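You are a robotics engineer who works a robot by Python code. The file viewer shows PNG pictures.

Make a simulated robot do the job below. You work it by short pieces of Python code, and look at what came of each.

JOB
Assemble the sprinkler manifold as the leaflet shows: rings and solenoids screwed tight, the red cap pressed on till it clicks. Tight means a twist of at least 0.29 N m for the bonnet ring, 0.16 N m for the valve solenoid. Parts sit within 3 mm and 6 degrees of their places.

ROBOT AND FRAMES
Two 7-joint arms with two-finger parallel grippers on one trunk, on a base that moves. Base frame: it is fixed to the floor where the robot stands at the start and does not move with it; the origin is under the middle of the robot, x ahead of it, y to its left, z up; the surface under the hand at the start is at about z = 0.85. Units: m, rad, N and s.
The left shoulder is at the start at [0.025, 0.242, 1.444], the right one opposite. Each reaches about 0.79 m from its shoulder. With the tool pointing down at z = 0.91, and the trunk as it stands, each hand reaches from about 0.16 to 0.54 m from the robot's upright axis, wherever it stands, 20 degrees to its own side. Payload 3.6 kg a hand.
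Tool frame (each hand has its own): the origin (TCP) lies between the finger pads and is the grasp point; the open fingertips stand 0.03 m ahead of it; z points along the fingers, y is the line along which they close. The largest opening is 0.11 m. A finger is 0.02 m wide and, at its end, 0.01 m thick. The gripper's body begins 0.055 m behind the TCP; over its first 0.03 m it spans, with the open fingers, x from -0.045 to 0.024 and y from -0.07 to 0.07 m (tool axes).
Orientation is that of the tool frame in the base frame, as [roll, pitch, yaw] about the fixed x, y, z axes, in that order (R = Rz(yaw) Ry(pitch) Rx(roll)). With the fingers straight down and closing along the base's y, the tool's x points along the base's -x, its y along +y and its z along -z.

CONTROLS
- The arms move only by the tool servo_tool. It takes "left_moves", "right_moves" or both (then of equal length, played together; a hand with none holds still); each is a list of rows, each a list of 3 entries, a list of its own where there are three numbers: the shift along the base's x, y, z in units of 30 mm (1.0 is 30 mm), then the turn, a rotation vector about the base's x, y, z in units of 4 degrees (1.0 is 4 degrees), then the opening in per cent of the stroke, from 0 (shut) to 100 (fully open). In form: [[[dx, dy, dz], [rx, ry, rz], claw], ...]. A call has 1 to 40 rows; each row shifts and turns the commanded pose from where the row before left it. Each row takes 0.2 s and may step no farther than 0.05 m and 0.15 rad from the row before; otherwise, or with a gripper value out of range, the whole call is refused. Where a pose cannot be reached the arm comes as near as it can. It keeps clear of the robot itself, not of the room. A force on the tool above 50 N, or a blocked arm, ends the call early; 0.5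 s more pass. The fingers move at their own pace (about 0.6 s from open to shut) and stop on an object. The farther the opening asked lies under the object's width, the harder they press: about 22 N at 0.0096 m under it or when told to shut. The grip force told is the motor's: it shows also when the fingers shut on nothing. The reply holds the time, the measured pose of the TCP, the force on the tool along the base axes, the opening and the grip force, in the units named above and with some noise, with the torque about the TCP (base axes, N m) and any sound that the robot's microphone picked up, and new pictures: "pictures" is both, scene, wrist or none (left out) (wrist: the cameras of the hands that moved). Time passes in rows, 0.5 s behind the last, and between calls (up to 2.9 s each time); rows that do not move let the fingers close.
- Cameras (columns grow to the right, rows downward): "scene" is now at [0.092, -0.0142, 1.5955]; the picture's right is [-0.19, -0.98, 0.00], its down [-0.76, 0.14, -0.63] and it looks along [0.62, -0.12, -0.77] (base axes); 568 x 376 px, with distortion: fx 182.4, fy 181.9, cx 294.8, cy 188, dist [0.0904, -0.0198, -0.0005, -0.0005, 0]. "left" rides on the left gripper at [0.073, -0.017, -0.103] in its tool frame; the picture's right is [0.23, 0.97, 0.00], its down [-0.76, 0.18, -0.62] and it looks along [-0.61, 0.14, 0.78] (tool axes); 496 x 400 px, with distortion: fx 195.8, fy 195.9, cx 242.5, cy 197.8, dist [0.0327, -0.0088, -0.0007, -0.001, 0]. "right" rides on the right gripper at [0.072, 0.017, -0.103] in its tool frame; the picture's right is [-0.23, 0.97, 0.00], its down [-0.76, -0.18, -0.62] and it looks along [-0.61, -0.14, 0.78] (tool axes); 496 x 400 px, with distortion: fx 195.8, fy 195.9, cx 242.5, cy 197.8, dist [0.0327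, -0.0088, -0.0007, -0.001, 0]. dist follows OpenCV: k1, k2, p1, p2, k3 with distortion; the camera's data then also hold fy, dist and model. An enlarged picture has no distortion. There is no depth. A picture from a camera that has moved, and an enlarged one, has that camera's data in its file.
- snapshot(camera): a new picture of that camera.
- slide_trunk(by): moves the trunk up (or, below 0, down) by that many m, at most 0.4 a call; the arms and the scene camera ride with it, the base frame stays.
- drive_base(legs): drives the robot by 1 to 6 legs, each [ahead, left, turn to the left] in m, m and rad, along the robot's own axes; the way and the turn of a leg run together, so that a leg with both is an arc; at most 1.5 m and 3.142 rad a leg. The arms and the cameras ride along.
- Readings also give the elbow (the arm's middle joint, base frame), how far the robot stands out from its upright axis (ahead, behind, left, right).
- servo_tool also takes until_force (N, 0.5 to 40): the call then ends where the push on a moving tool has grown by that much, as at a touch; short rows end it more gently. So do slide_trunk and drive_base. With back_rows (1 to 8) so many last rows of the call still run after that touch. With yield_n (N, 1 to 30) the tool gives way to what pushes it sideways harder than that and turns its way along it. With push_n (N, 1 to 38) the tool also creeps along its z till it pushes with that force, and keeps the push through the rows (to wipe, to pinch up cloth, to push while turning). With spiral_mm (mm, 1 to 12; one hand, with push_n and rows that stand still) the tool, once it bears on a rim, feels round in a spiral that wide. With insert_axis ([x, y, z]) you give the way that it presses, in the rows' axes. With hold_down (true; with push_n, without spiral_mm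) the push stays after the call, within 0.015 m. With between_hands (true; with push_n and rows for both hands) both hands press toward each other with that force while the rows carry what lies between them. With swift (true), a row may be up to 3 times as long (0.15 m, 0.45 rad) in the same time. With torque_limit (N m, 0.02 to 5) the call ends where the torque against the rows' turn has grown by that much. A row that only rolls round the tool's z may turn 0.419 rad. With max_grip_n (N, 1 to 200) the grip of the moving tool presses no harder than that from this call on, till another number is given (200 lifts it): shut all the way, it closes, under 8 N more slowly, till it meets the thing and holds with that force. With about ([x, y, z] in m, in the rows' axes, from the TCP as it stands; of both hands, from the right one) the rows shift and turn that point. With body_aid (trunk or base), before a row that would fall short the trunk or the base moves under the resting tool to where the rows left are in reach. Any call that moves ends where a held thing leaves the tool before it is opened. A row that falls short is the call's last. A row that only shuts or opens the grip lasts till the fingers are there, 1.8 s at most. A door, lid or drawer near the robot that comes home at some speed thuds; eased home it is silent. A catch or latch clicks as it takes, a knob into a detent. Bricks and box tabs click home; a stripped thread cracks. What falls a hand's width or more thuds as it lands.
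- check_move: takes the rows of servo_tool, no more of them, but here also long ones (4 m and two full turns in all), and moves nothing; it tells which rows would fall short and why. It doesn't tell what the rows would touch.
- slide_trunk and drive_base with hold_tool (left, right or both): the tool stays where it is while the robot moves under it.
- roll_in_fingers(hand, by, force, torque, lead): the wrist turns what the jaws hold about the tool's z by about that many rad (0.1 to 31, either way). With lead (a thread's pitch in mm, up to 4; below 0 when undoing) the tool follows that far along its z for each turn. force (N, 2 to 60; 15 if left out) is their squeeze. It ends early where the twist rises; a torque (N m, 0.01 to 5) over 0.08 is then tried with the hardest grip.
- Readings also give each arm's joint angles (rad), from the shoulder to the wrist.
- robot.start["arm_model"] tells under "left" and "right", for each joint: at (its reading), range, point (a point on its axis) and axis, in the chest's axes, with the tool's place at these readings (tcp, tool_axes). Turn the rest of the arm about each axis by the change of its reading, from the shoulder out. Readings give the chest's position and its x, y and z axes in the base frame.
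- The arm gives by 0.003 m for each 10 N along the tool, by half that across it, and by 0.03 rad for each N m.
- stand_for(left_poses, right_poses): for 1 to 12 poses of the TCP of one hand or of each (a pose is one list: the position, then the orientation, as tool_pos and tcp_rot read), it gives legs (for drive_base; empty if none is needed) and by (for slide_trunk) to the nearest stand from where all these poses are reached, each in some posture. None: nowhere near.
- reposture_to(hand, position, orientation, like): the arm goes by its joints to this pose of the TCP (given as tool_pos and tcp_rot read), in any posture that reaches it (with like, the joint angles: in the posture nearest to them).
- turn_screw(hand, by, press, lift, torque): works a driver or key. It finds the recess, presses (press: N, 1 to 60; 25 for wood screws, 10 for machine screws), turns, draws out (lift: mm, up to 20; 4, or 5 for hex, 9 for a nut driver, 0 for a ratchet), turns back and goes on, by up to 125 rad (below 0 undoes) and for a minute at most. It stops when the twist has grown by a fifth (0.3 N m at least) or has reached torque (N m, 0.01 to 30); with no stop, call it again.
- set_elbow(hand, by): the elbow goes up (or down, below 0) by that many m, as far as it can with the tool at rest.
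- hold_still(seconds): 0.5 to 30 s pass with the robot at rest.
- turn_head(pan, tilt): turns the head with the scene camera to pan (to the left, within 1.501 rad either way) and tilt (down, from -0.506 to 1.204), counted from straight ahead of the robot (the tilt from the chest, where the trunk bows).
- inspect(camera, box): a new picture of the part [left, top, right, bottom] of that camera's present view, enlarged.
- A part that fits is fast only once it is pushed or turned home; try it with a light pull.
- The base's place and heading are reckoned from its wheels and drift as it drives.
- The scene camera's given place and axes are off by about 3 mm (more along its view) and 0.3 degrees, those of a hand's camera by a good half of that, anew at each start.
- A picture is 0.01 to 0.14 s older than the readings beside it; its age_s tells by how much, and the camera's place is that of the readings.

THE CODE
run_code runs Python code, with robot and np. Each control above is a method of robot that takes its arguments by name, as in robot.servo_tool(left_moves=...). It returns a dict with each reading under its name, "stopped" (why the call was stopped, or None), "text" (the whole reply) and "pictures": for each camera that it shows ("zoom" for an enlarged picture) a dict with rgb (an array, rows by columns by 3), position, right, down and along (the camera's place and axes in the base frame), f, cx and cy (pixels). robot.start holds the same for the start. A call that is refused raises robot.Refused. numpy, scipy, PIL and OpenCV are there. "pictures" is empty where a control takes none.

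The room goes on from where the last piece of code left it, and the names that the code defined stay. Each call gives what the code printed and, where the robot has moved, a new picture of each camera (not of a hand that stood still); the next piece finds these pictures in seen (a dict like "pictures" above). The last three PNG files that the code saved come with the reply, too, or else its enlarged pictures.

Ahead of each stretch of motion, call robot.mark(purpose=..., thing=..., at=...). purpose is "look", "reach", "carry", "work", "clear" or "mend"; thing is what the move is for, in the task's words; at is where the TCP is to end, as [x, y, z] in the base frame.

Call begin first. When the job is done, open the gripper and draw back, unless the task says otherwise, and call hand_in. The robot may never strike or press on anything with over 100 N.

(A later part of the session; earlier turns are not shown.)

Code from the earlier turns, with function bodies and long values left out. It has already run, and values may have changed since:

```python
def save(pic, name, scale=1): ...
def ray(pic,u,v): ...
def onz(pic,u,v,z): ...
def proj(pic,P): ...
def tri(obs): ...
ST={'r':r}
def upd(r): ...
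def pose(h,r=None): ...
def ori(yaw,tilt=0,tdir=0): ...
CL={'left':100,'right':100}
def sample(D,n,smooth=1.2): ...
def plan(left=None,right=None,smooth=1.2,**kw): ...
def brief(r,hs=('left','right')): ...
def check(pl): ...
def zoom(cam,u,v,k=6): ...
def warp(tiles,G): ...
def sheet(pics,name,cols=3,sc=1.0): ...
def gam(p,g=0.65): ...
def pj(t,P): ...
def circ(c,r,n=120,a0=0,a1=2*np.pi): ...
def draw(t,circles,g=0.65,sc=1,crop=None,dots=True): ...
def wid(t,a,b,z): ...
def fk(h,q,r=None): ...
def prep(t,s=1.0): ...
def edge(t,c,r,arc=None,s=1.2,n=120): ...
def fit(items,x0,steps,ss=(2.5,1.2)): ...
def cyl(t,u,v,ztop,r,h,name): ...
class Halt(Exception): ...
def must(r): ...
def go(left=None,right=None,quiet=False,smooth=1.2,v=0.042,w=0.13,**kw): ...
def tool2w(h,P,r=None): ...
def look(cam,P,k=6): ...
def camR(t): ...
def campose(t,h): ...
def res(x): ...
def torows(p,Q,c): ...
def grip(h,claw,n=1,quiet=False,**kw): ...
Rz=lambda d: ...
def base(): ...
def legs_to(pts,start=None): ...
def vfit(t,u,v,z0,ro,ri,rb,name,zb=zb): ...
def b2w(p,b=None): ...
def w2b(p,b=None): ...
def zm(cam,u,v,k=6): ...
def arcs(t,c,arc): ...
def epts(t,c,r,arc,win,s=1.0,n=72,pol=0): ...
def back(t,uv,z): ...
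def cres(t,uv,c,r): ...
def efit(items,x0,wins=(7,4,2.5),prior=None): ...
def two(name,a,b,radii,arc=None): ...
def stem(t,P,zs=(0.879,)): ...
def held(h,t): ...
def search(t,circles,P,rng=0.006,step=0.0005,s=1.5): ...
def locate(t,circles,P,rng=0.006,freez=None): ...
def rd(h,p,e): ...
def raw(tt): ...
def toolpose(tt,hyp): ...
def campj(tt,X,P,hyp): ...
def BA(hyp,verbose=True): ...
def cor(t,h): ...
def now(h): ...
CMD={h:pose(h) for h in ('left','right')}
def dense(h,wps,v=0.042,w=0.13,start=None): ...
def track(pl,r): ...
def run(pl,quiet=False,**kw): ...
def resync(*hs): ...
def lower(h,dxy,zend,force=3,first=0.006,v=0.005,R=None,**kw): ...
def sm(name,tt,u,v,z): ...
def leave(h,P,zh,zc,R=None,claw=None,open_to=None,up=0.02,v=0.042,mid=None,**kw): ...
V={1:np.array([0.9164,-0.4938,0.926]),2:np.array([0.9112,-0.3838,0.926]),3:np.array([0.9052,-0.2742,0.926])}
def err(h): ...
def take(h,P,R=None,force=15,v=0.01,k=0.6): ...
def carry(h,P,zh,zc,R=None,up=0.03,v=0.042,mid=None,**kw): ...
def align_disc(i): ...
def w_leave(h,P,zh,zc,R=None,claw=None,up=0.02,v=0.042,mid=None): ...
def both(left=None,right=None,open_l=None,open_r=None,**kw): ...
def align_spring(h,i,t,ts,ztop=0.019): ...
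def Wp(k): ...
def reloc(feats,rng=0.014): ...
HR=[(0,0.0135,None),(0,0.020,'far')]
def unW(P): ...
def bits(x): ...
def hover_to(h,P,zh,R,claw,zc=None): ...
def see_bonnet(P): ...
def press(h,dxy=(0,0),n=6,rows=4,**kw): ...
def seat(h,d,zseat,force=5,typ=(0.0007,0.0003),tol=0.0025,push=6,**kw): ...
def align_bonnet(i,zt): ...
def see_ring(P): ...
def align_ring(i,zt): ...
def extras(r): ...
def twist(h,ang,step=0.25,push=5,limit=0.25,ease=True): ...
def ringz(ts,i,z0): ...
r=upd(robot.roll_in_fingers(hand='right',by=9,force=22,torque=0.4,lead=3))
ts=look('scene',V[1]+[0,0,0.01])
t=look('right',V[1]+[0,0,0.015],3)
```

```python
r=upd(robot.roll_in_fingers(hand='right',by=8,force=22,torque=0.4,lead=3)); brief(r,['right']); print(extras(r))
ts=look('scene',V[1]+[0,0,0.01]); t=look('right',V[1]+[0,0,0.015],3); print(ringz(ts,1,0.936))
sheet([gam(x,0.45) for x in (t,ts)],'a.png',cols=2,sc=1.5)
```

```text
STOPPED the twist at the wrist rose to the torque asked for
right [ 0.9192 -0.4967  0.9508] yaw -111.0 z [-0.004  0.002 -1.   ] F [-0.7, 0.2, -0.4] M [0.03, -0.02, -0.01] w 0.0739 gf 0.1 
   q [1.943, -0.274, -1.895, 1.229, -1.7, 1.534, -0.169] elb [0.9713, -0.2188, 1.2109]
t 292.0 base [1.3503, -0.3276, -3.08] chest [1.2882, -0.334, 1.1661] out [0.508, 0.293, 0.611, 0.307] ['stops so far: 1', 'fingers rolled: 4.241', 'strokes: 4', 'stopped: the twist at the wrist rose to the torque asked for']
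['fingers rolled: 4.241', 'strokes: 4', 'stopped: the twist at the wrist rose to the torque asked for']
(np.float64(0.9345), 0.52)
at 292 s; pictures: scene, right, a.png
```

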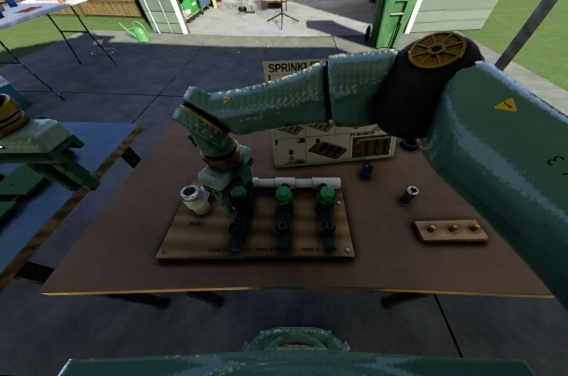

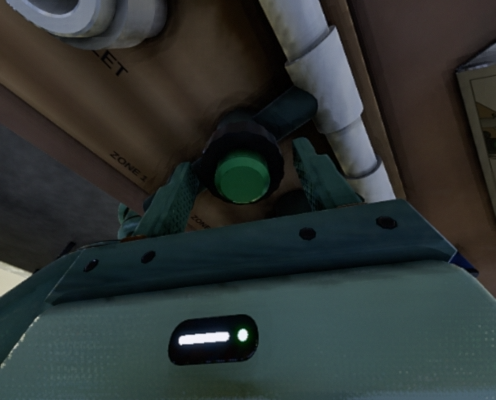

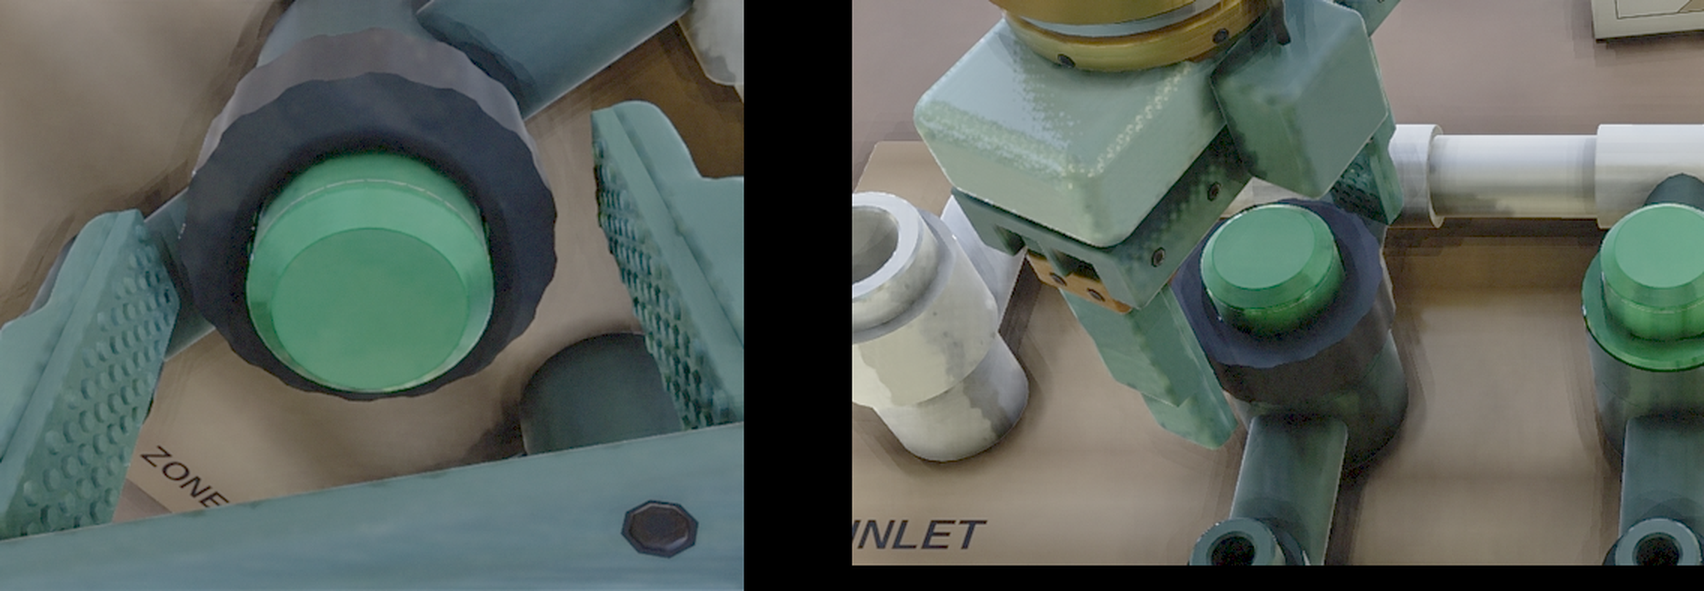

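```python
resync('right'); CL['right']=67
robot.mark(purpose='clear', thing='bonnet ring', at=[0.85,-0.25,1.01])
p,R=CMD['right']; CMD['right']=(p,ori(-111))
r=go(right=[(p+[0,0,0.04],None,67,0.018),([0.905,-0.46,1.012],None,75,0.03),([0.85,-0.25,1.012],ori(-105),75)])
robot.mark(purpose='reach', thing='bonnet ring', at=[0.51,0.166,0.884])
r=must(robot.drive_base(legs=legs_to([(1.302,-0.083,230)]),hold_tool='right')); brief(r); resync()
BT=[(0.0245,0.014,None),(0.0199,0.018,(-90,90))]
reloc([('v3',BT),('v2',BT),('h',HR)])
```

```text
right [ 0.8535 -0.25    1.0139] yaw -105.0 z [-0.009  0.001 -1.   ] F [-0.2, -1.1, 0.2] M [-0.02, -0.02, -0.02] w 0.0827 gf 0.0 
   q [2.164, 0.466, -1.967, 1.751, -1.702, 1.574, -0.543] elb [0.9761, 0.0073, 1.2667]
t 294.6 base [1.3503, -0.3276, -3.08] chest [1.2851, -0.3331, 1.1599] out [0.552, 0.294, 0.611, 0.428] ["right joints allow a turn about the tool's z of: [4.014, -2.443]", 'stops so far: 1']
   err [2.6 0.  1.4]
left [ 1.3546 -0.6585  1.0407] yaw 50.0 z [ 0.002  0.006 -1.   ] F [-0.1, -0.6, -0.3] M [0.02, 0.03, -0.03] w 0.0222 gf 0.0 
   q [1.969, 1.422, -1.567, 2.023, 2.48, -2.199, 1.4] elb [1.6189, -0.5611, 1.1721]
right [ 0.8564 -0.2511  1.0156] yaw -105.2 z [-0.006 -0.001 -1.   ] F [0.3, 0.6, -0.2] M [0.04, 0.06, -0.01] w 0.0827 gf 0.1 
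   q [2.279, 0.946, -2.037, 2.159, -1.833, 1.665, 0.175] elb [0.7707, 0.0219, 1.2526]
t 301.6 base [1.3069, -0.0887, -2.28] chest [1.2645, -0.1365, 1.16] out [0.512, 0.271, 0.611, 0.55] ['stops so far: 1']
v3 [ 0.9074 -0.2764  0.926 ] 0.52 [70, 68] [-0.   1.3  0. ]
v2 [ 0.9137 -0.3867  0.926 ] 0.57 [71, 70] [0.3 0.6 0. ]
h [ 0.9264 -0.6116  0.949 ] 0.25 [72, 72] [1.1 0.4 0. ]
TF 0.31423139533973216 [ 2.6875 -2.6708] res [ 0.  -0.5  0.   0.1 -0.   0.4]
at 302 s; pictures: scene, right, left, c.png
```

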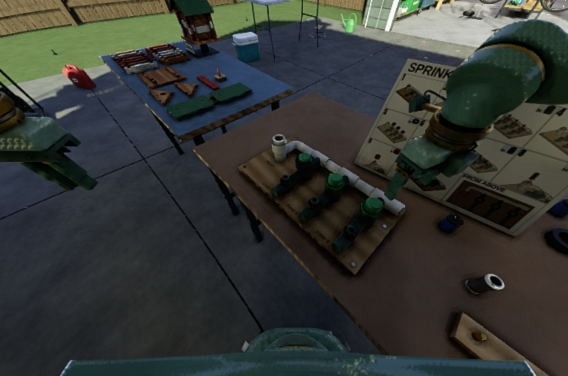

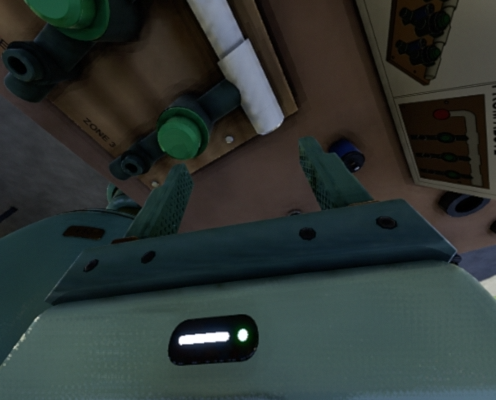

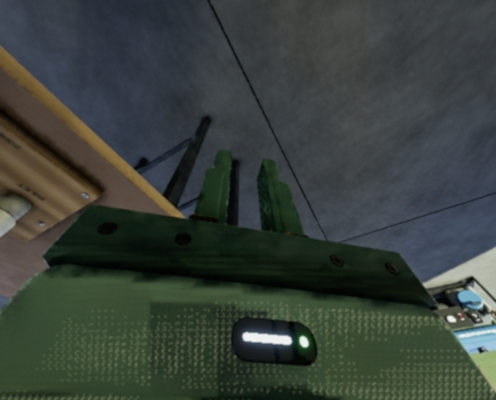

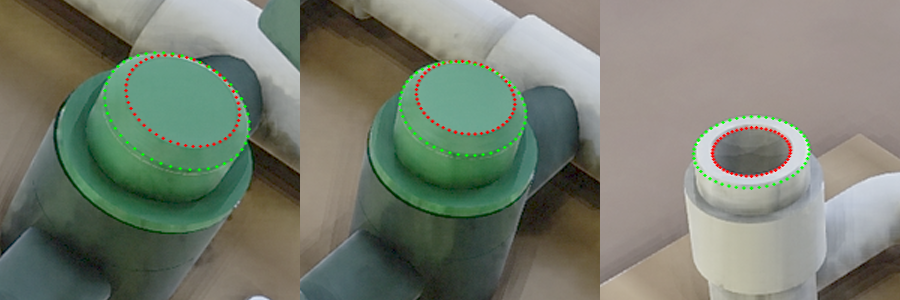

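```python
P=Wp('r1'); RB=ori(-95)
r=go(right=[([0.76,0.05,1.0],ori(-100),75),([0.56,0.155,0.965],RB,75),([P[0],P[1],0.935],RB,75,0.03),([P[0],P[1],0.912],RB,75,0.01)])
a,im=see_ring(P)
K=[look('right',Wp('r2'),3),look('right',Wp('so2')-[0,0,0.015],3.5),look('right',Wp('so1')-[0,0,0.015],4)]
sheet([im]+[gam(k,0.5) for k in K],'a.png',cols=4)
```

```text
right [0.5088 0.1631 0.9115] yaw -94.8 z [ 0.002 -0.001 -1.   ] F [-0.7, 0.0, -0.1] M [0.06, 0.01, -0.02] w 0.0827 gf 0.0 
   q [1.817, 1.461, -1.944, 0.705, -1.831, 1.656, -1.901] elb [0.7959, 0.1545, 1.1475]
t 305.7 base [1.3069, -0.0888, -2.28] chest [1.2637, -0.138, 1.1587] out [0.454, 0.271, 0.611, 0.828] ["right joints allow a turn about the tool's z of: [4.887, -1.047]", 'stops so far: 1']
   err [-0.7  1.7 -0.4]
(array([0.5089, 0.1615, 0.8682]), 0.52, [72, 65]) err [-0.6996  1.67   -0.375 ]
at 306 s; pictures: scene, right, a.png
```

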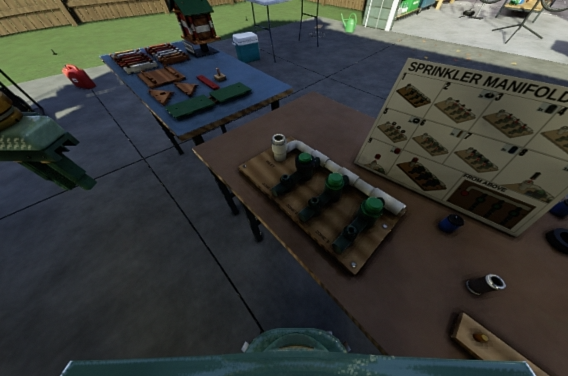

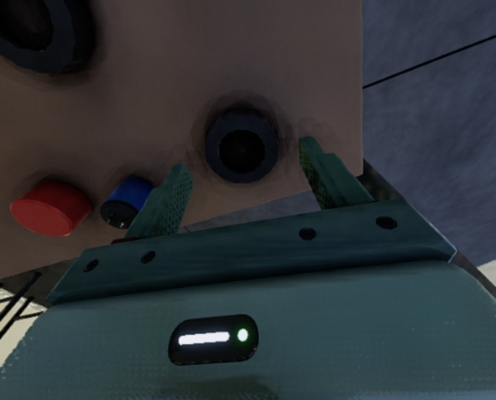

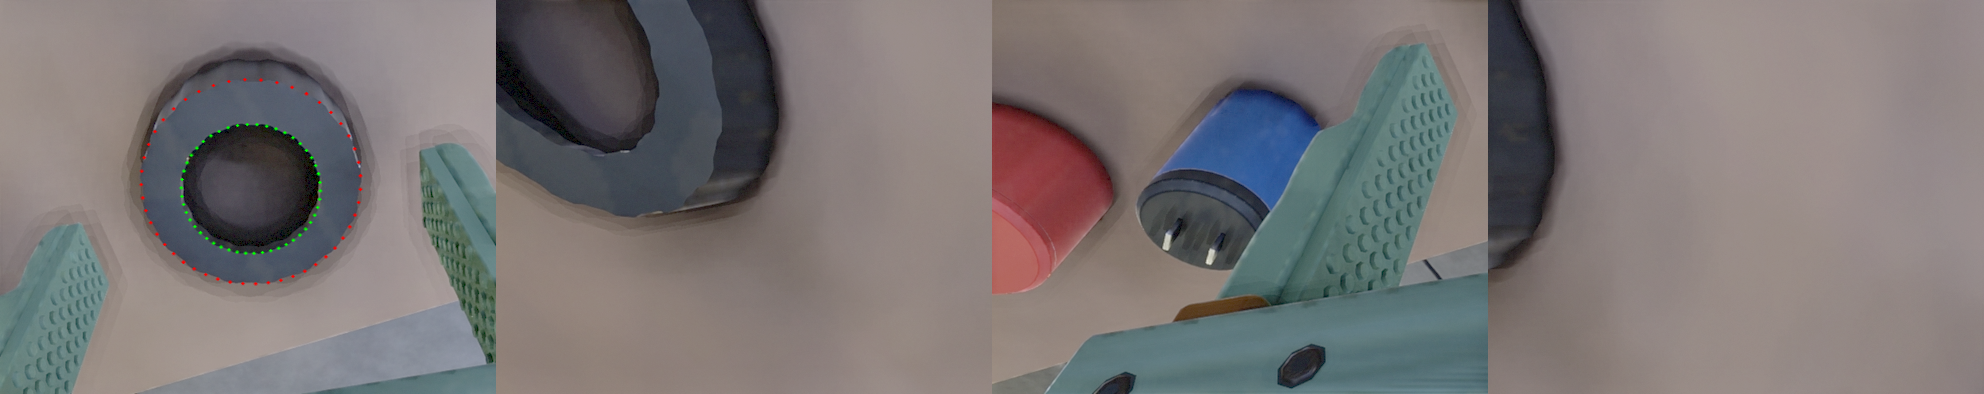

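```python
take('right',[a[0],a[1]-0.0005,0.884],RB,force=200)
zt=pose('right')[0][2]-0.868; print('top in tool',zt)
robot.mark(purpose='carry', thing='bonnet ring', at=[V[2][0],V[2][1],0.958])
p=CMD['right'][0]; P=V[2]; Rr=ori(58)
r=go(right=[(p+[0,0,0.03],RB,0,0.02),([0.55,0.155,0.965],ori(-80),0,0.035),([0.73,0.08,1.0],ori(-40)),([0.84,-0.22,1.012],ori(20)),([P[0]-0.01,P[1]+0.02,1.012],Rr),([P[0],P[1],1.007],Rr,0,0.018),([P[0],P[1],0.992],Rr,0,0.008)])
def align_ring(i,zt):
    t=look('right',V[i]+[0,0,0.035],3); ts=look('scene',V[i]+[0,0,0.03])
    p,R=pose('right'); c=p+R.apply([0,0,zt])
    b=locate(t,[(0,0.0294,(-45,45)),(0,0.0294,(150,210)),(0,0.0187,None)],c,0.003,freez=0.001)
    a=locate(t,[(0.0,0.025,(-45,45),1),(0.0245,0.014,(115,245)),(0.0199,0.018,(125,235))],V[i],0.0025)
    sa=locate(ts,[(0.0037,0.0246,(-70,70)),(0.0,0.025,(-70,70))],V[i],0.0); sb=locate(ts,[(0,0.0294,(-50,50)),(0,0.0187,(-60,60)),(-0.0196,0.0294,(-60,60))],b[0],0.003)
    d=(a[0]-b[0])[:2]; print('ring',b,'valve',a,V[i],'tool',R.inv().apply(b[0]-p),'\n offset',d*1000,'scene',(sa[0]-sb[0])[:2]*1000,'err',err('right')*1000)
    sheet([draw(t,[(b[0],0.0294),(b[0],0.0187),(a[0]+[0,0,0.0245],0.014),(a[0],0.025)],0.45,sc=1.7),draw(ts,[(sa[0],0.025),(sb[0],0.0294),(sb[0]-[0,0,0.0196],0.0294)],0.45,sc=3,crop=(V[i]+[0,0,0.03],335))],'a.png',cols=2)
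    return d
d=align_ring(2,zt)
```

```text
right [0.5091 0.1607 0.884 ] yaw -94.9 z [ 0.003  0.001 -1.   ] F [0.3, 0.4, 0.0] M [0.0, -0.01, -0.03] w 0.0581 gf 22.0 
   q [1.778, 1.414, -2.089, 0.656, -1.621, 1.532, -1.885] elb [0.7873, 0.1442, 1.1435]
t 308.0 base [1.3069, -0.0887, -2.28] chest [1.2651, -0.135, 1.1588] out [0.454, 0.271, 0.611, 0.827] ["right joints allow a turn about the tool's z of: [4.887, -1.047]", 'stops so far: 1']
   err [-0.1  0.5 -0.2]
top in tool 0.016000000000000014
right [ 0.9139 -0.3862  0.9901] yaw 58.0 z [-0.     0.005 -1.   ] F [-0.1, 0.1, -0.6] M [0.02, 0.01, 0.0] w 0.0581 gf 22.3 
   q [1.939, 0.508, -1.73, 1.785, -1.972, 1.78, -2.587] elb [0.7886, -0.1269, 1.2045]
t 313.7 base [1.3069, -0.0887, -2.28] chest [1.2645, -0.1367, 1.1565] out [0.54, 0.271, 0.611, 0.432] ["right joints allow a turn about the tool's z of: [6.109, -0.349]", 'stops so far: 1']
   err [ 0.2  0.3 -1.4]
ring (array([ 0.9137, -0.3861,  0.9745]), 0.72, [66, 72, 69]) valve (array([ 0.9139, -0.3877,  0.926 ]), 0.27, [72, 72, 72]) [ 0.9137 -0.3866  0.926 ] tool [-0.0001 -0.0002  0.0156] 
 offset [ 0.2295 -1.6011] scene [ 0.1947 -1.9823] err [ 0.1761  0.295  -1.425 ]
at 314 s; pictures: scene, right, a.png
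```

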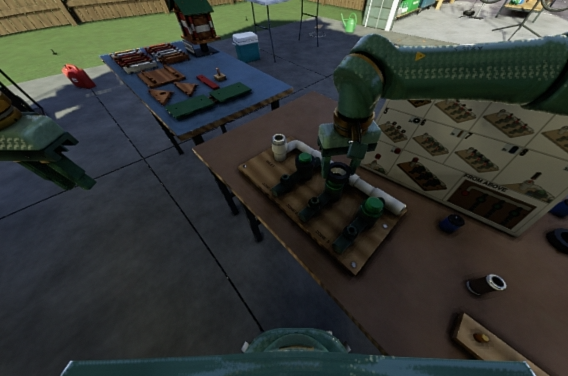

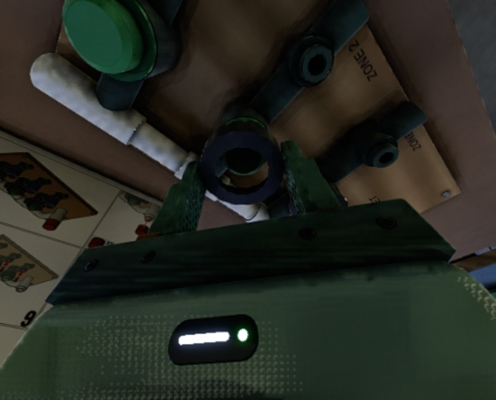

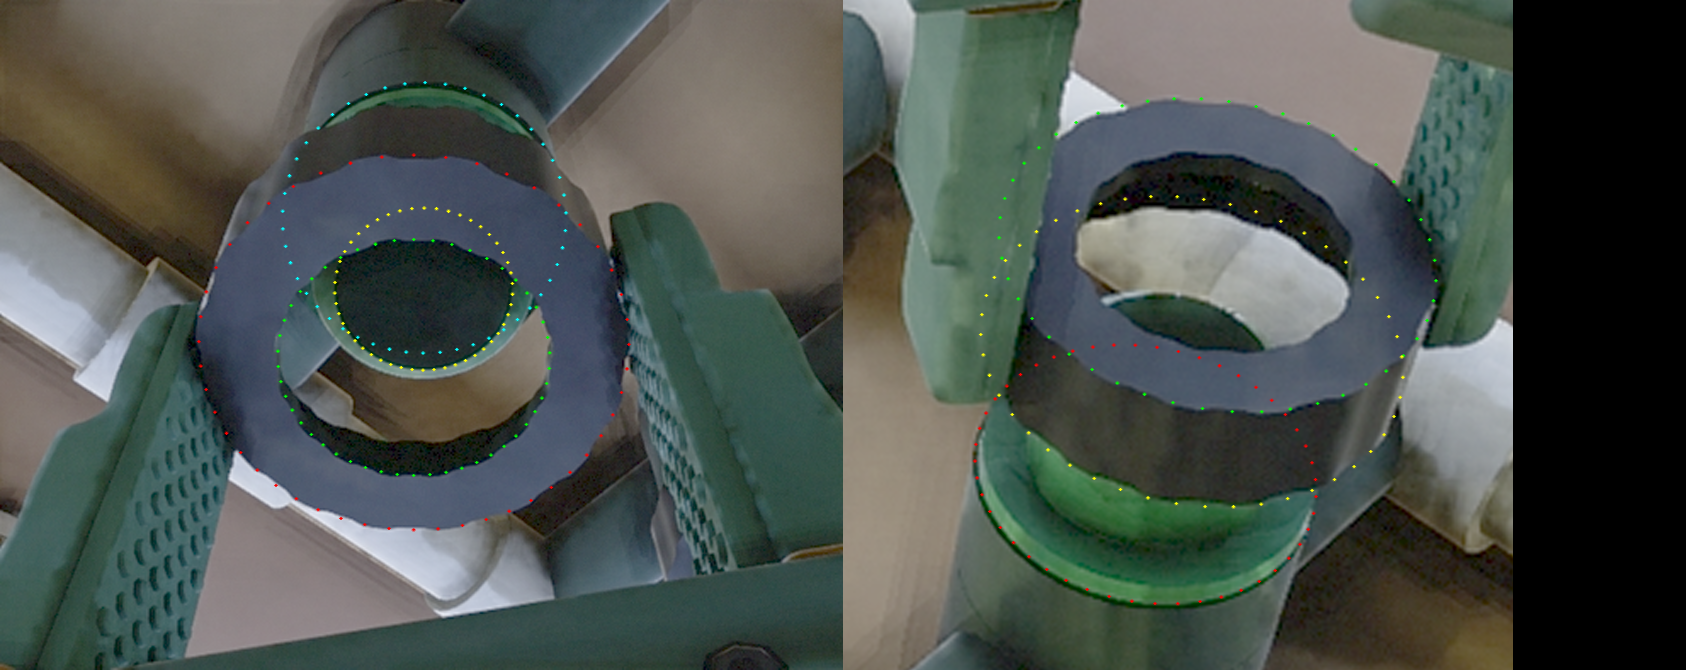

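```python
r=seat('right',[0.0002,-0.0017],0.9432+zt,typ=(0.0004,0.0003))
ts=look('scene',V[2]+[0,0,0.01]); t=look('right',V[2]+[0,0,0.015],3); print(ringz(ts,2,0.943))
sheet([gam(x,0.45) for x in (t,ts)],'a.png',cols=2,sc=1.3)
```

```text
touch [ 0.9133 -0.3886  0.9587] moved [ -0.6  -2.4 -31.4] err [-0.4 -0.4 -0. ] F [-0.9, 1.6, 1.8] M [0.02, -0.01, 0.01] w 0.0581
left over [0.8 0.7] high by -0.5
(np.float64(0.9434), 0.48)
at 317 s; pictures: scene, right, a.png
```

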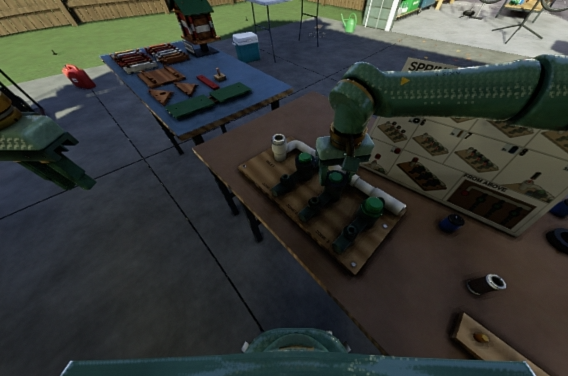

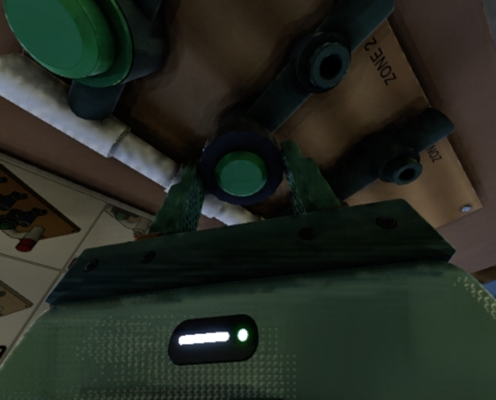

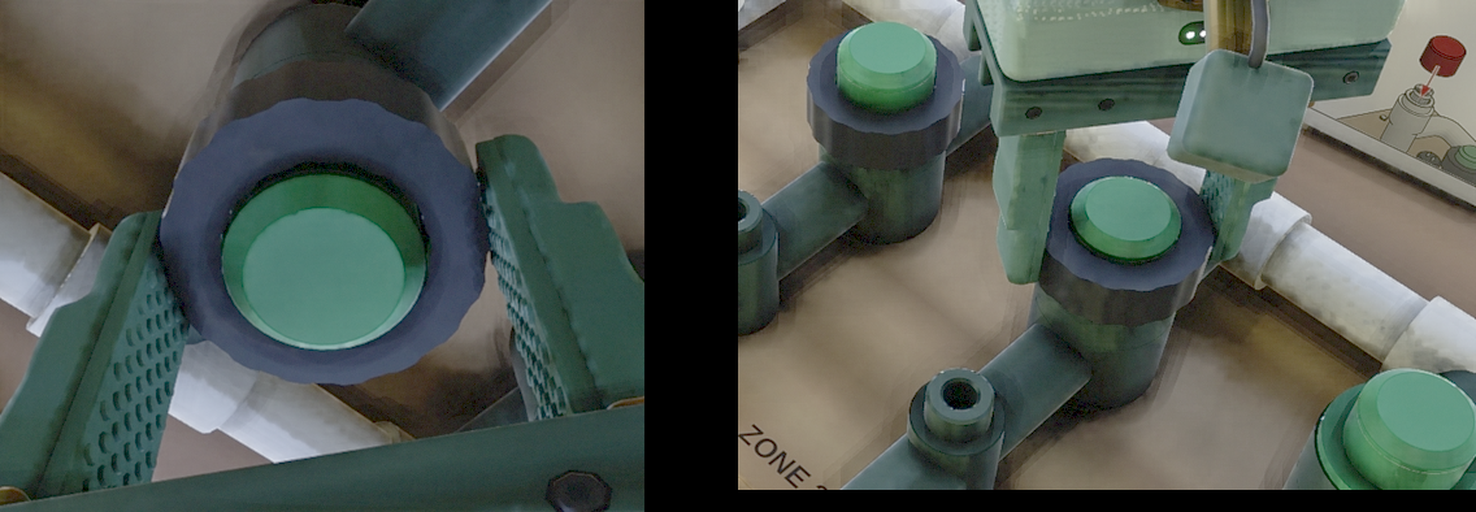

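```python
def rewind(h,ang,opn,dz=0.0012,step=0.40,dxy=(0,0)):
    n=int(np.ceil(ang/step)); w=np.r_[0.5,np.ones(n-1),0.5]; w=w/w.sum()*ang
    rows=[[[dxy[0]/0.03,dxy[1]/0.03,dz/0.03],[0,0,0],opn]]+[[[0,0,0],[0,0,float(np.degrees(x))/4],opn] for x in w]+[[[0,0,0],[0,0,0],opn],[[0,0,0],[0,0,0],0]]
    tx=robot.check_move(**{h+'_moves':rows})['text']
    if 'short' in tx: raise Halt(tx)
    r=must(robot.servo_tool(**{h+'_moves':rows})); CL[h]=0; CMD[h]=pose(h)
    print(' regrip',pose(h)[0],'F',r[h+'_force'],'M',r[h+'_moment'],'w',r[h+'_grip_width'],'j7',r[h+'_joint angles'][6],'elb',r[h+'_elbow'],'t',r['clock'])
    return r
robot.mark(purpose='work', thing='bonnet ring', at=[V[2][0],V[2][1],0.951])
for k in range(3):
    r=twist('right',5.0,step=0.32,limit=0.2)
    if r['stopped']: break
    rewind('right',5.0,66)
ts=look('scene',V[2]+[0,0,0.01]); t=look('right',V[2]+[0,0,0.015],3); print(ringz(ts,2,0.937))
sheet([gam(x,0.45) for x in (t,ts)],'a.png',cols=2,sc=1.3)
```

```text
turned 5.0 yaw 131.4 [ 0.9149 -0.3878  0.9559] dz -2.8 z [-0.001 -0.002 -1.   ] F [1.9, 4.1, 2.9] M [0.03, 0.03, 0.05] w 0.0581 j7 2.033 t 320.5 ["right joints allow a turn about the tool's z of: [1.047, -5.411]"]
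 regrip [ 0.9143 -0.389   0.9543] F [-2.0, 0.6, 1.4] M [-0.04, -0.03, -0.02] w 0.0574 j7 -2.508 elb [0.7927, -0.1297, 1.2083] t 324.9
turned 5.0 yaw 132.0 [ 0.9151 -0.3895  0.9534] dz -0.9 z [ 0.    -0.003 -1.   ] F [1.1, 2.7, 2.7] M [-0.02, 0.03, 0.09] w 0.0574 j7 2.213 t 328.7 ["right joints allow a turn about the tool's z of: [1.047, -5.411]"]
 regrip [ 0.9129 -0.3886  0.9527] F [0.3, 2.0, 1.7] M [-0.02, 0.04, 0.01] w 0.0582 j7 -2.503 elb [0.7939, -0.1359, 1.2132] t 332.9
turned 5.0 yaw 131.8 [ 0.9146 -0.389   0.9504] dz -2.3 z [ 0.002 -0.001 -1.   ] F [3.7, 1.7, 2.8] M [-0.01, 0.01, 0.02] w 0.0582 j7 2.267 t 336.8 ["right joints allow a turn about the tool's z of: [1.047, -5.411]"]
 regrip [ 0.9136 -0.3899  0.9486] F [-2.1, 0.4, 0.6] M [-0.12, -0.03, 0.04] w 0.0578 j7 -2.492 elb [0.7957, -0.1355, 1.2176] t 341.5
(np.float64(0.9363), 0.41)
at 342 s; pictures: scene, right, a.png
```

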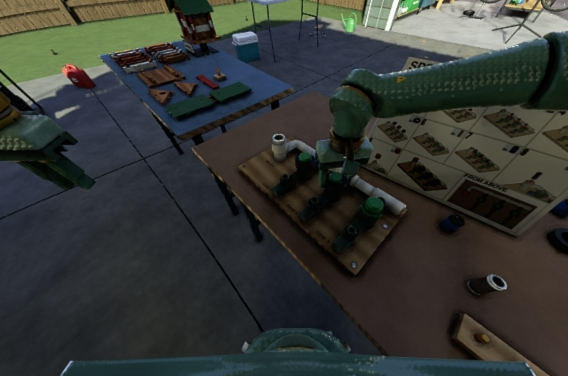

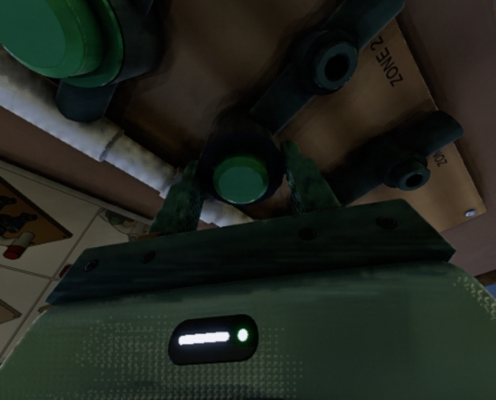

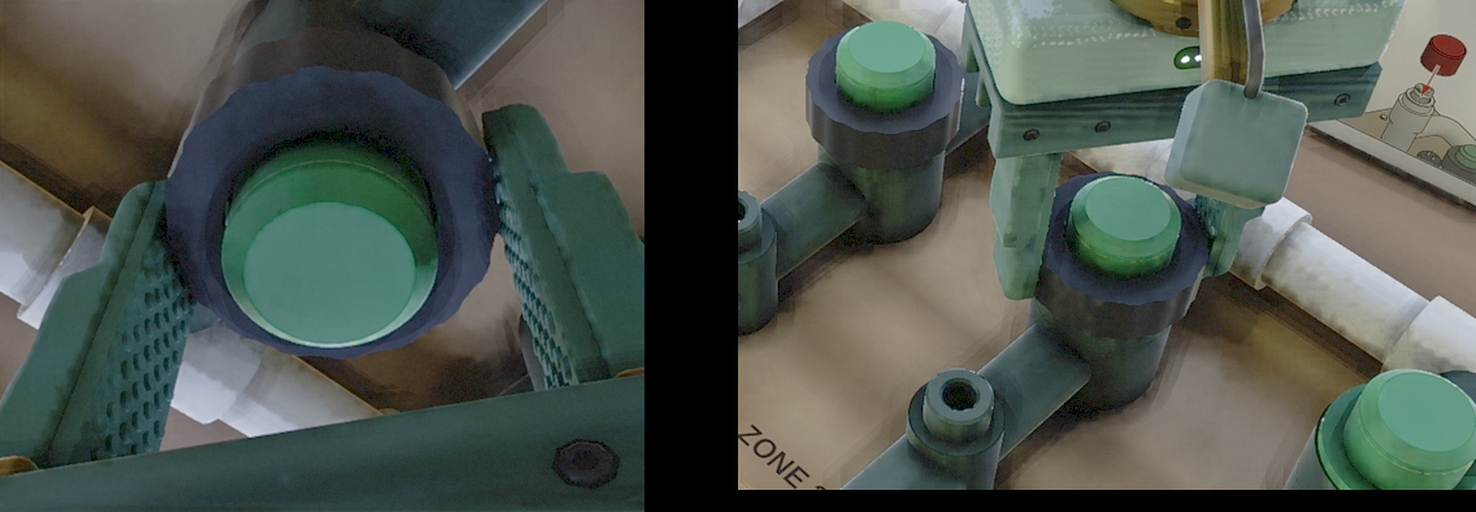

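```python
def tighten(h,fast,slow,limit,step=0.08,push=5):
    n=int(np.ceil(fast/0.3)) if fast>0 else 0
    w=list(np.r_[0.5,np.ones(n-1),0.5]/n*fast) if n else []
    w+=[step]*int(slow/step); w=w[:40]
    p0,R0=pose(h); rows=[[[0,0,0],[0,0,-float(np.degrees(x))/4],CL[h]] for x in w]
    tx=robot.check_move(**{h+'_moves':rows})['text']
    if 'short' in tx: raise Halt(tx)
    r=upd(robot.servo_tool(**{h+'_moves':rows},torque_limit=limit,push_n=push))
    p,R=pose(h); M0=R0.as_matrix();M1=R.as_matrix()
    y=np.degrees(np.arctan2(M1[1,0],M1[0,0])); da=(np.arctan2(M0[1,0],M0[0,0])-np.radians(y)+0.2)%(2*np.pi)-0.2
    print('turned',round(da,2),'yaw',round(y,1),p,'F',r[h+'_force'],'M',r[h+'_moment'],'w',r[h+'_grip_width'],'j7',r[h+'_joint angles'][6],'t',r['clock'],extras(r))
    CMD[h]=(p-[0,0,0.0003*max(r[h+'_force'][2],0)],R); return r
r=tighten('right',2.0,2.5,0.34)
ts=look('scene',V[2]+[0,0,0.01]); t=look('right',V[2]+[0,0,0.015],3); print(ringz(ts,2,0.935))
sheet([gam(x,0.45) for x in (t,ts)],'a.png',cols=2,sc=1.3)
```

```text
turned 3.96 yaw -168.7 [ 0.9145 -0.3878  0.9471] F [-0.5, -0.7, 2.1] M [0.01, 0.14, -0.21] w 0.0575 j7 1.342 t 348.8 ["right joints allow a turn about the tool's z of: [2.094, -4.363]", 'stopped in row 34 (right hand): the torque grew by the amount asked; the commanded pose is now the measured one']
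(np.float64(0.9341), 0.74)
at 349 s; pictures: scene, right, a.png
```

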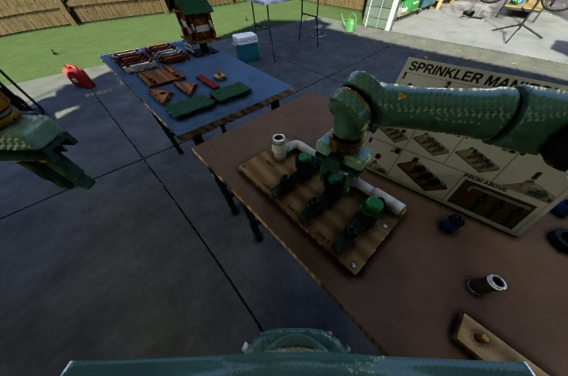

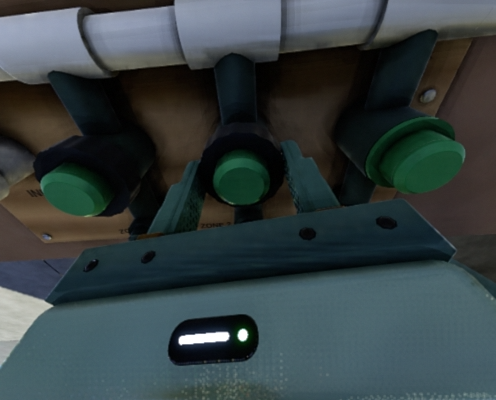

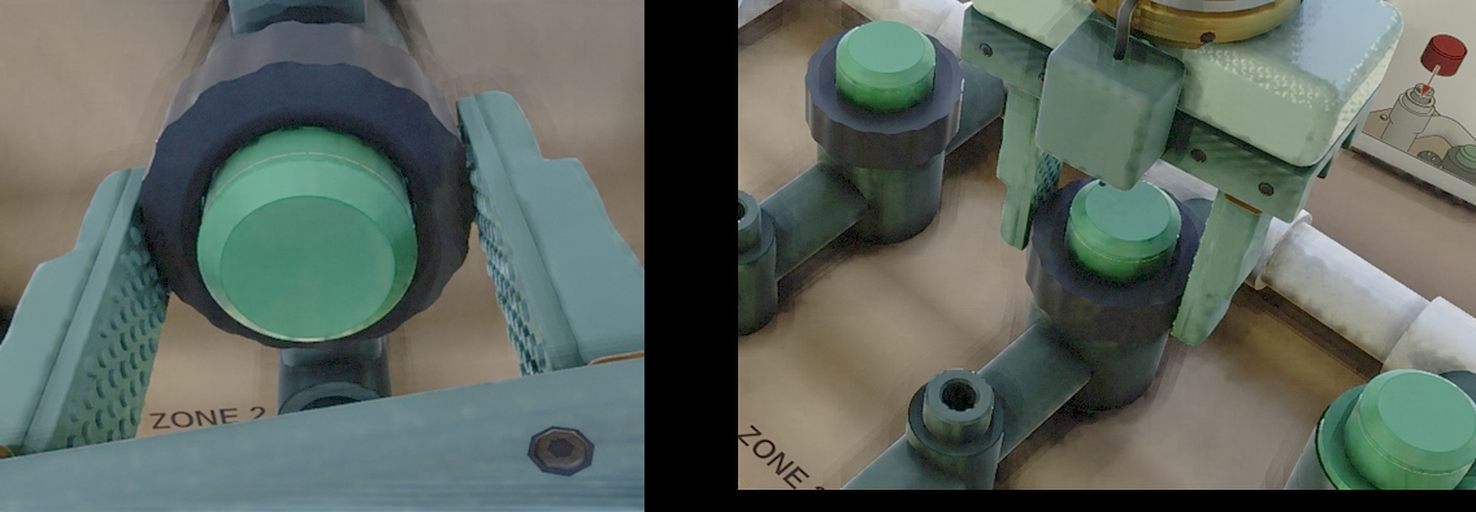

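```python
def nudge(h,ang):
    R0=pose(h)[1]
    rows=[[[0,0,0],[0,0,-float(np.degrees(ang/2))/4],CL[h]]]*2
    r=must(robot.servo_tool(**{h+'_moves':rows})); R=pose(h)[1]
    print('moved',round(-(R*R0.inv()).as_rotvec()[2],3),'F',r[h+'_force'],'M',r[h+'_moment'],'w',r[h+'_grip_width'],extras(r)); CMD[h]=pose(h); return r
r=nudge('right',0.05)
```

```text
moved 0.029 F [-2.1, 1.0, 0.3] M [-0.01, 0.03, 0.25] w 0.0575 ["right joints allow a turn about the tool's z of: [1.92, -4.538]"]
at 349 s; pictures: scene
```

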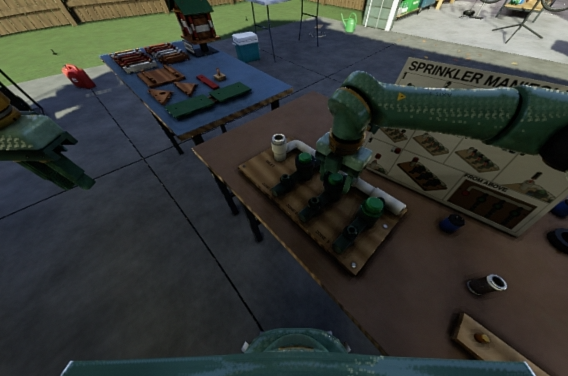

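```python
r=nudge('right',0.05)
```

```text
moved 0.046 F [1.2, 0.7, 0.5] M [-0.09, 0.02, 0.39] w 0.0573 ["right joints allow a turn about the tool's z of: [1.92, -4.538]"]
at 350 s; pictures: scene
```

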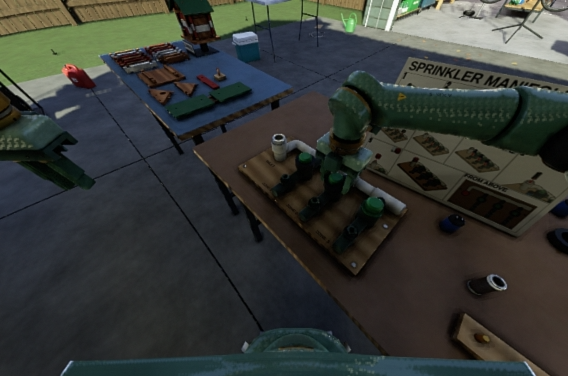

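```python
P=Wp('r2'); RB=ori(100); CMD['right']=(CMD['right'][0],ori(-173))
robot.mark(purpose='reach', thing='bonnet ring', at=[P[0],P[1],0.884])
p=CMD['right'][0]
r=both(right=[(p+[0,0,0.04],None,72,0.018),([0.90,-0.35,1.005],ori(180),75,0.035),([0.76,0.02,1.0],ori(115),75),([0.64,0.065,0.97],RB,75),([P[0],P[1],0.935],RB,75,0.03),([P[0],P[1],0.912],RB,75,0.01)],open_r=68)
a,im=see_ring(P)
K=[look('right',Wp('so2')-[0,0,0.015],3.5),look('right',Wp('so1')-[0,0,0.015],4)]
sheet([im]+[gam(k,0.5) for k in K],'a.png',cols=3)
```

```text
right [0.5997 0.0444 0.912 ] yaw 99.1 z [ 0.002  0.001 -1.   ] F [-0.5, 0.5, 0.5] M [-0.02, -0.02, -0.02] w 0.0826 gf 0.0 
   q [1.688, 1.665, -1.691, 1.524, -2.065, 1.674, 1.627] elb [0.8301, 0.2128, 1.1542]
t 356.2 base [1.3069, -0.0887, -2.28] chest [1.2649, -0.1362, 1.1593] out [0.454, 0.271, 0.611, 0.692] ["right joints allow a turn about the tool's z of: [1.396, -4.538]", 'stops so far: 1']
   err [ 0.6 -1.5 -0. ]
(array([0.5994, 0.0446, 0.8681]), 0.52, [68, 70]) err [ 0.6424 -1.4921 -0.    ]
at 356 s; pictures: scene, right, a.png
```

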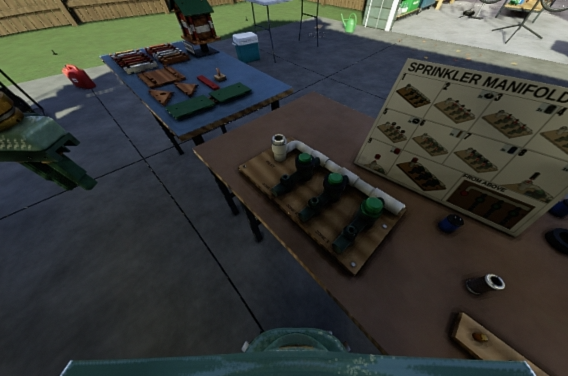

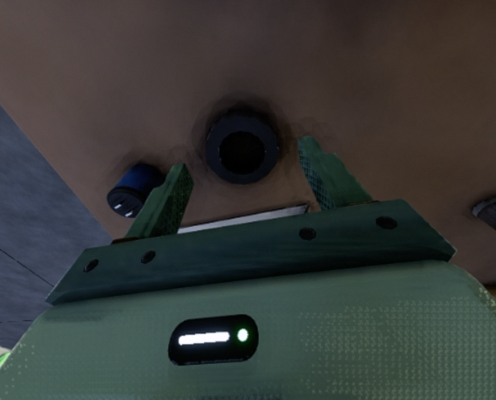

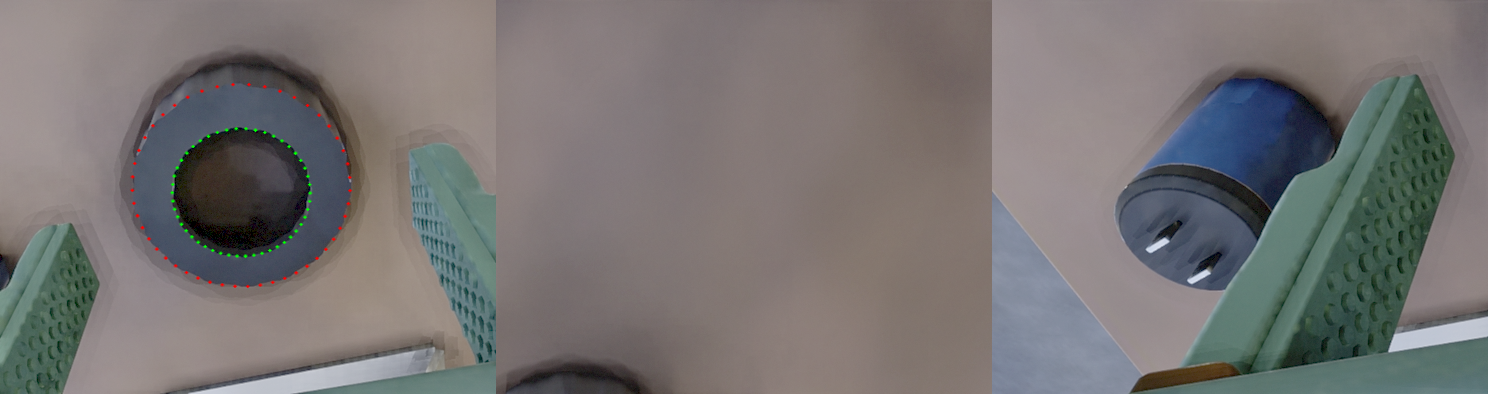

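```python
take('right',[a[0],a[1]+0.0003,0.884],RB,force=200)
zt=pose('right')[0][2]-0.868; print('top in tool',zt)
robot.mark(purpose='carry', thing='bonnet ring', at=[V[3][0],V[3][1],0.958])
p=CMD['right'][0]; P=V[3]; Rr=ori(-45)
r=go(right=[(p+[0,0.002,0.03],RB,0,0.02),([0.66,0.06,0.965],ori(110),0,0.035),([0.75,0.02,1.0],ori(160)),([0.83,-0.14,1.012],ori(250)),([P[0]-0.008,P[1]+0.015,1.012],Rr),([P[0],P[1],1.007],Rr,0,0.018),([P[0],P[1],0.992],Rr,0,0.008)],w=0.145)
d=align_ring(3,zt)
```

```text
right [0.5974 0.0462 0.8836] yaw 99.0 z [ 0.003  0.002 -1.   ] F [0.0, 0.4, 1.0] M [0.0, 0.02, -0.02] w 0.0578 gf 22.3 
   q [1.642, 1.641, -1.742, 1.497, -1.998, 1.552, 1.672] elb [0.8258, 0.2032, 1.1475]
t 358.5 base [1.3069, -0.0887, -2.28] chest [1.2649, -0.1361, 1.1593] out [0.454, 0.271, 0.611, 0.692] ["right joints allow a turn about the tool's z of: [1.222, -4.538]", 'stops so far: 1']
   err [-1.2  0.3 -0.3]
top in tool 0.015600000000000058
right [ 0.9068 -0.2774  0.9916] yaw -45.7 z [ 0.002 -0.001 -1.   ] F [0.4, -0.4, 0.1] M [0.04, -0.05, 0.0] w 0.0578 gf 21.6 
   q [1.714, 0.836, -1.433, 2.19, -2.217, 2.061, -0.82] elb [0.7583, -0.0339, 1.1512]
t 365.4 base [1.3069, -0.0887, -2.28] chest [1.2644, -0.1376, 1.1576] out [0.462, 0.271, 0.611, 0.519] ["right joints allow a turn about the tool's z of: [4.189, -2.269]", 'stops so far: 1']
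   err [-0.5 -0.3 -0.3]
ring (array([ 0.9072, -0.2777,  0.9764]), 0.52, [50, 72, 69]) valve (array([ 0.9078, -0.2772,  0.926 ]), 0.25, [72, 72, 72]) [ 0.9074 -0.2769  0.926 ] tool [ 0.0004 -0.0001  0.0152] 
 offset [0.5717 0.4751] scene [0.6122 1.3262] err [-0.4643 -0.3497 -0.3   ]
at 365 s; pictures: scene, right, a.png
```

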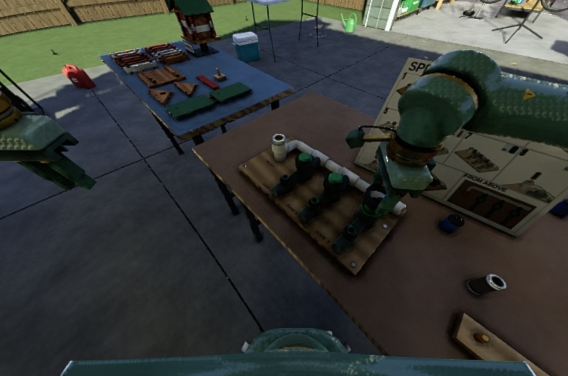

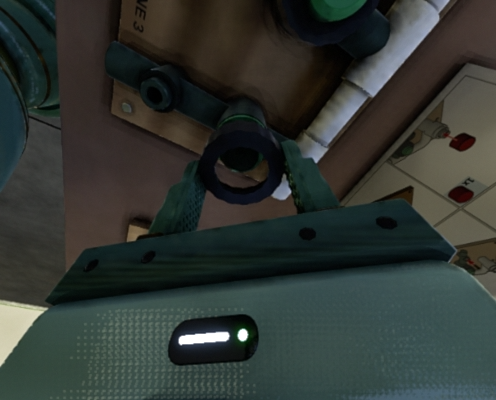

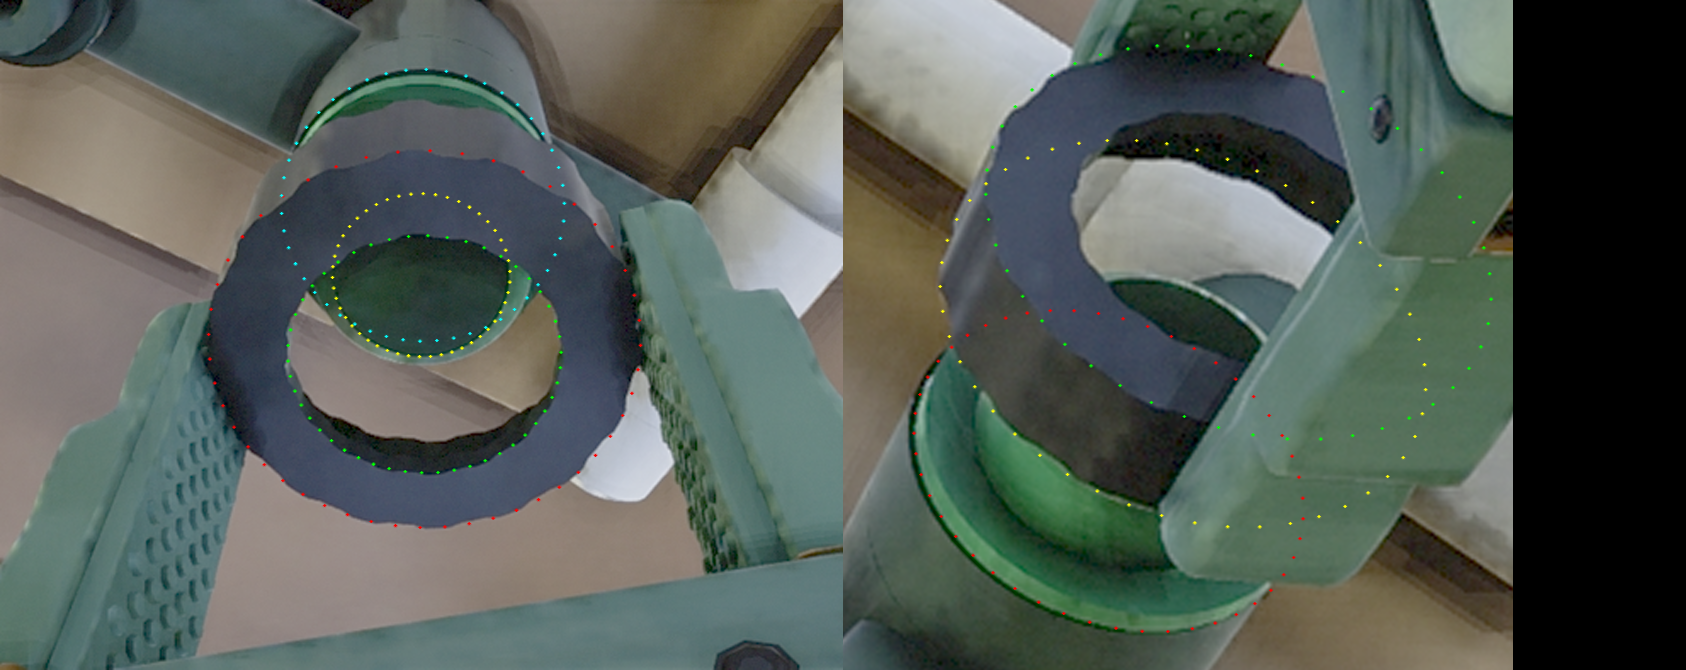

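```python
r=seat('right',[0.0006,0.0007],0.9432+zt,typ=(0.0003,0.0))
ts=look('scene',V[3]+[0,0,0.01]); t=look('right',V[3]+[0,0,0.015],3); print(ringz(ts,3,0.943))
sheet([gam(x,0.45) for x in (t,ts)],'a.png',cols=2,sc=1.3)
```

```text
touch [ 0.9068 -0.2771  0.9585] moved [  0.    0.3 -33.1] err [-0.3 -0.4 -0. ] F [0.5, 2.1, 1.0] M [0.03, 0.0, -0.02] w 0.0581
left over [0.6 0.4] high by -0.3
(np.float64(0.9436), 0.84)
at 368 s; pictures: scene, right, a.png
```

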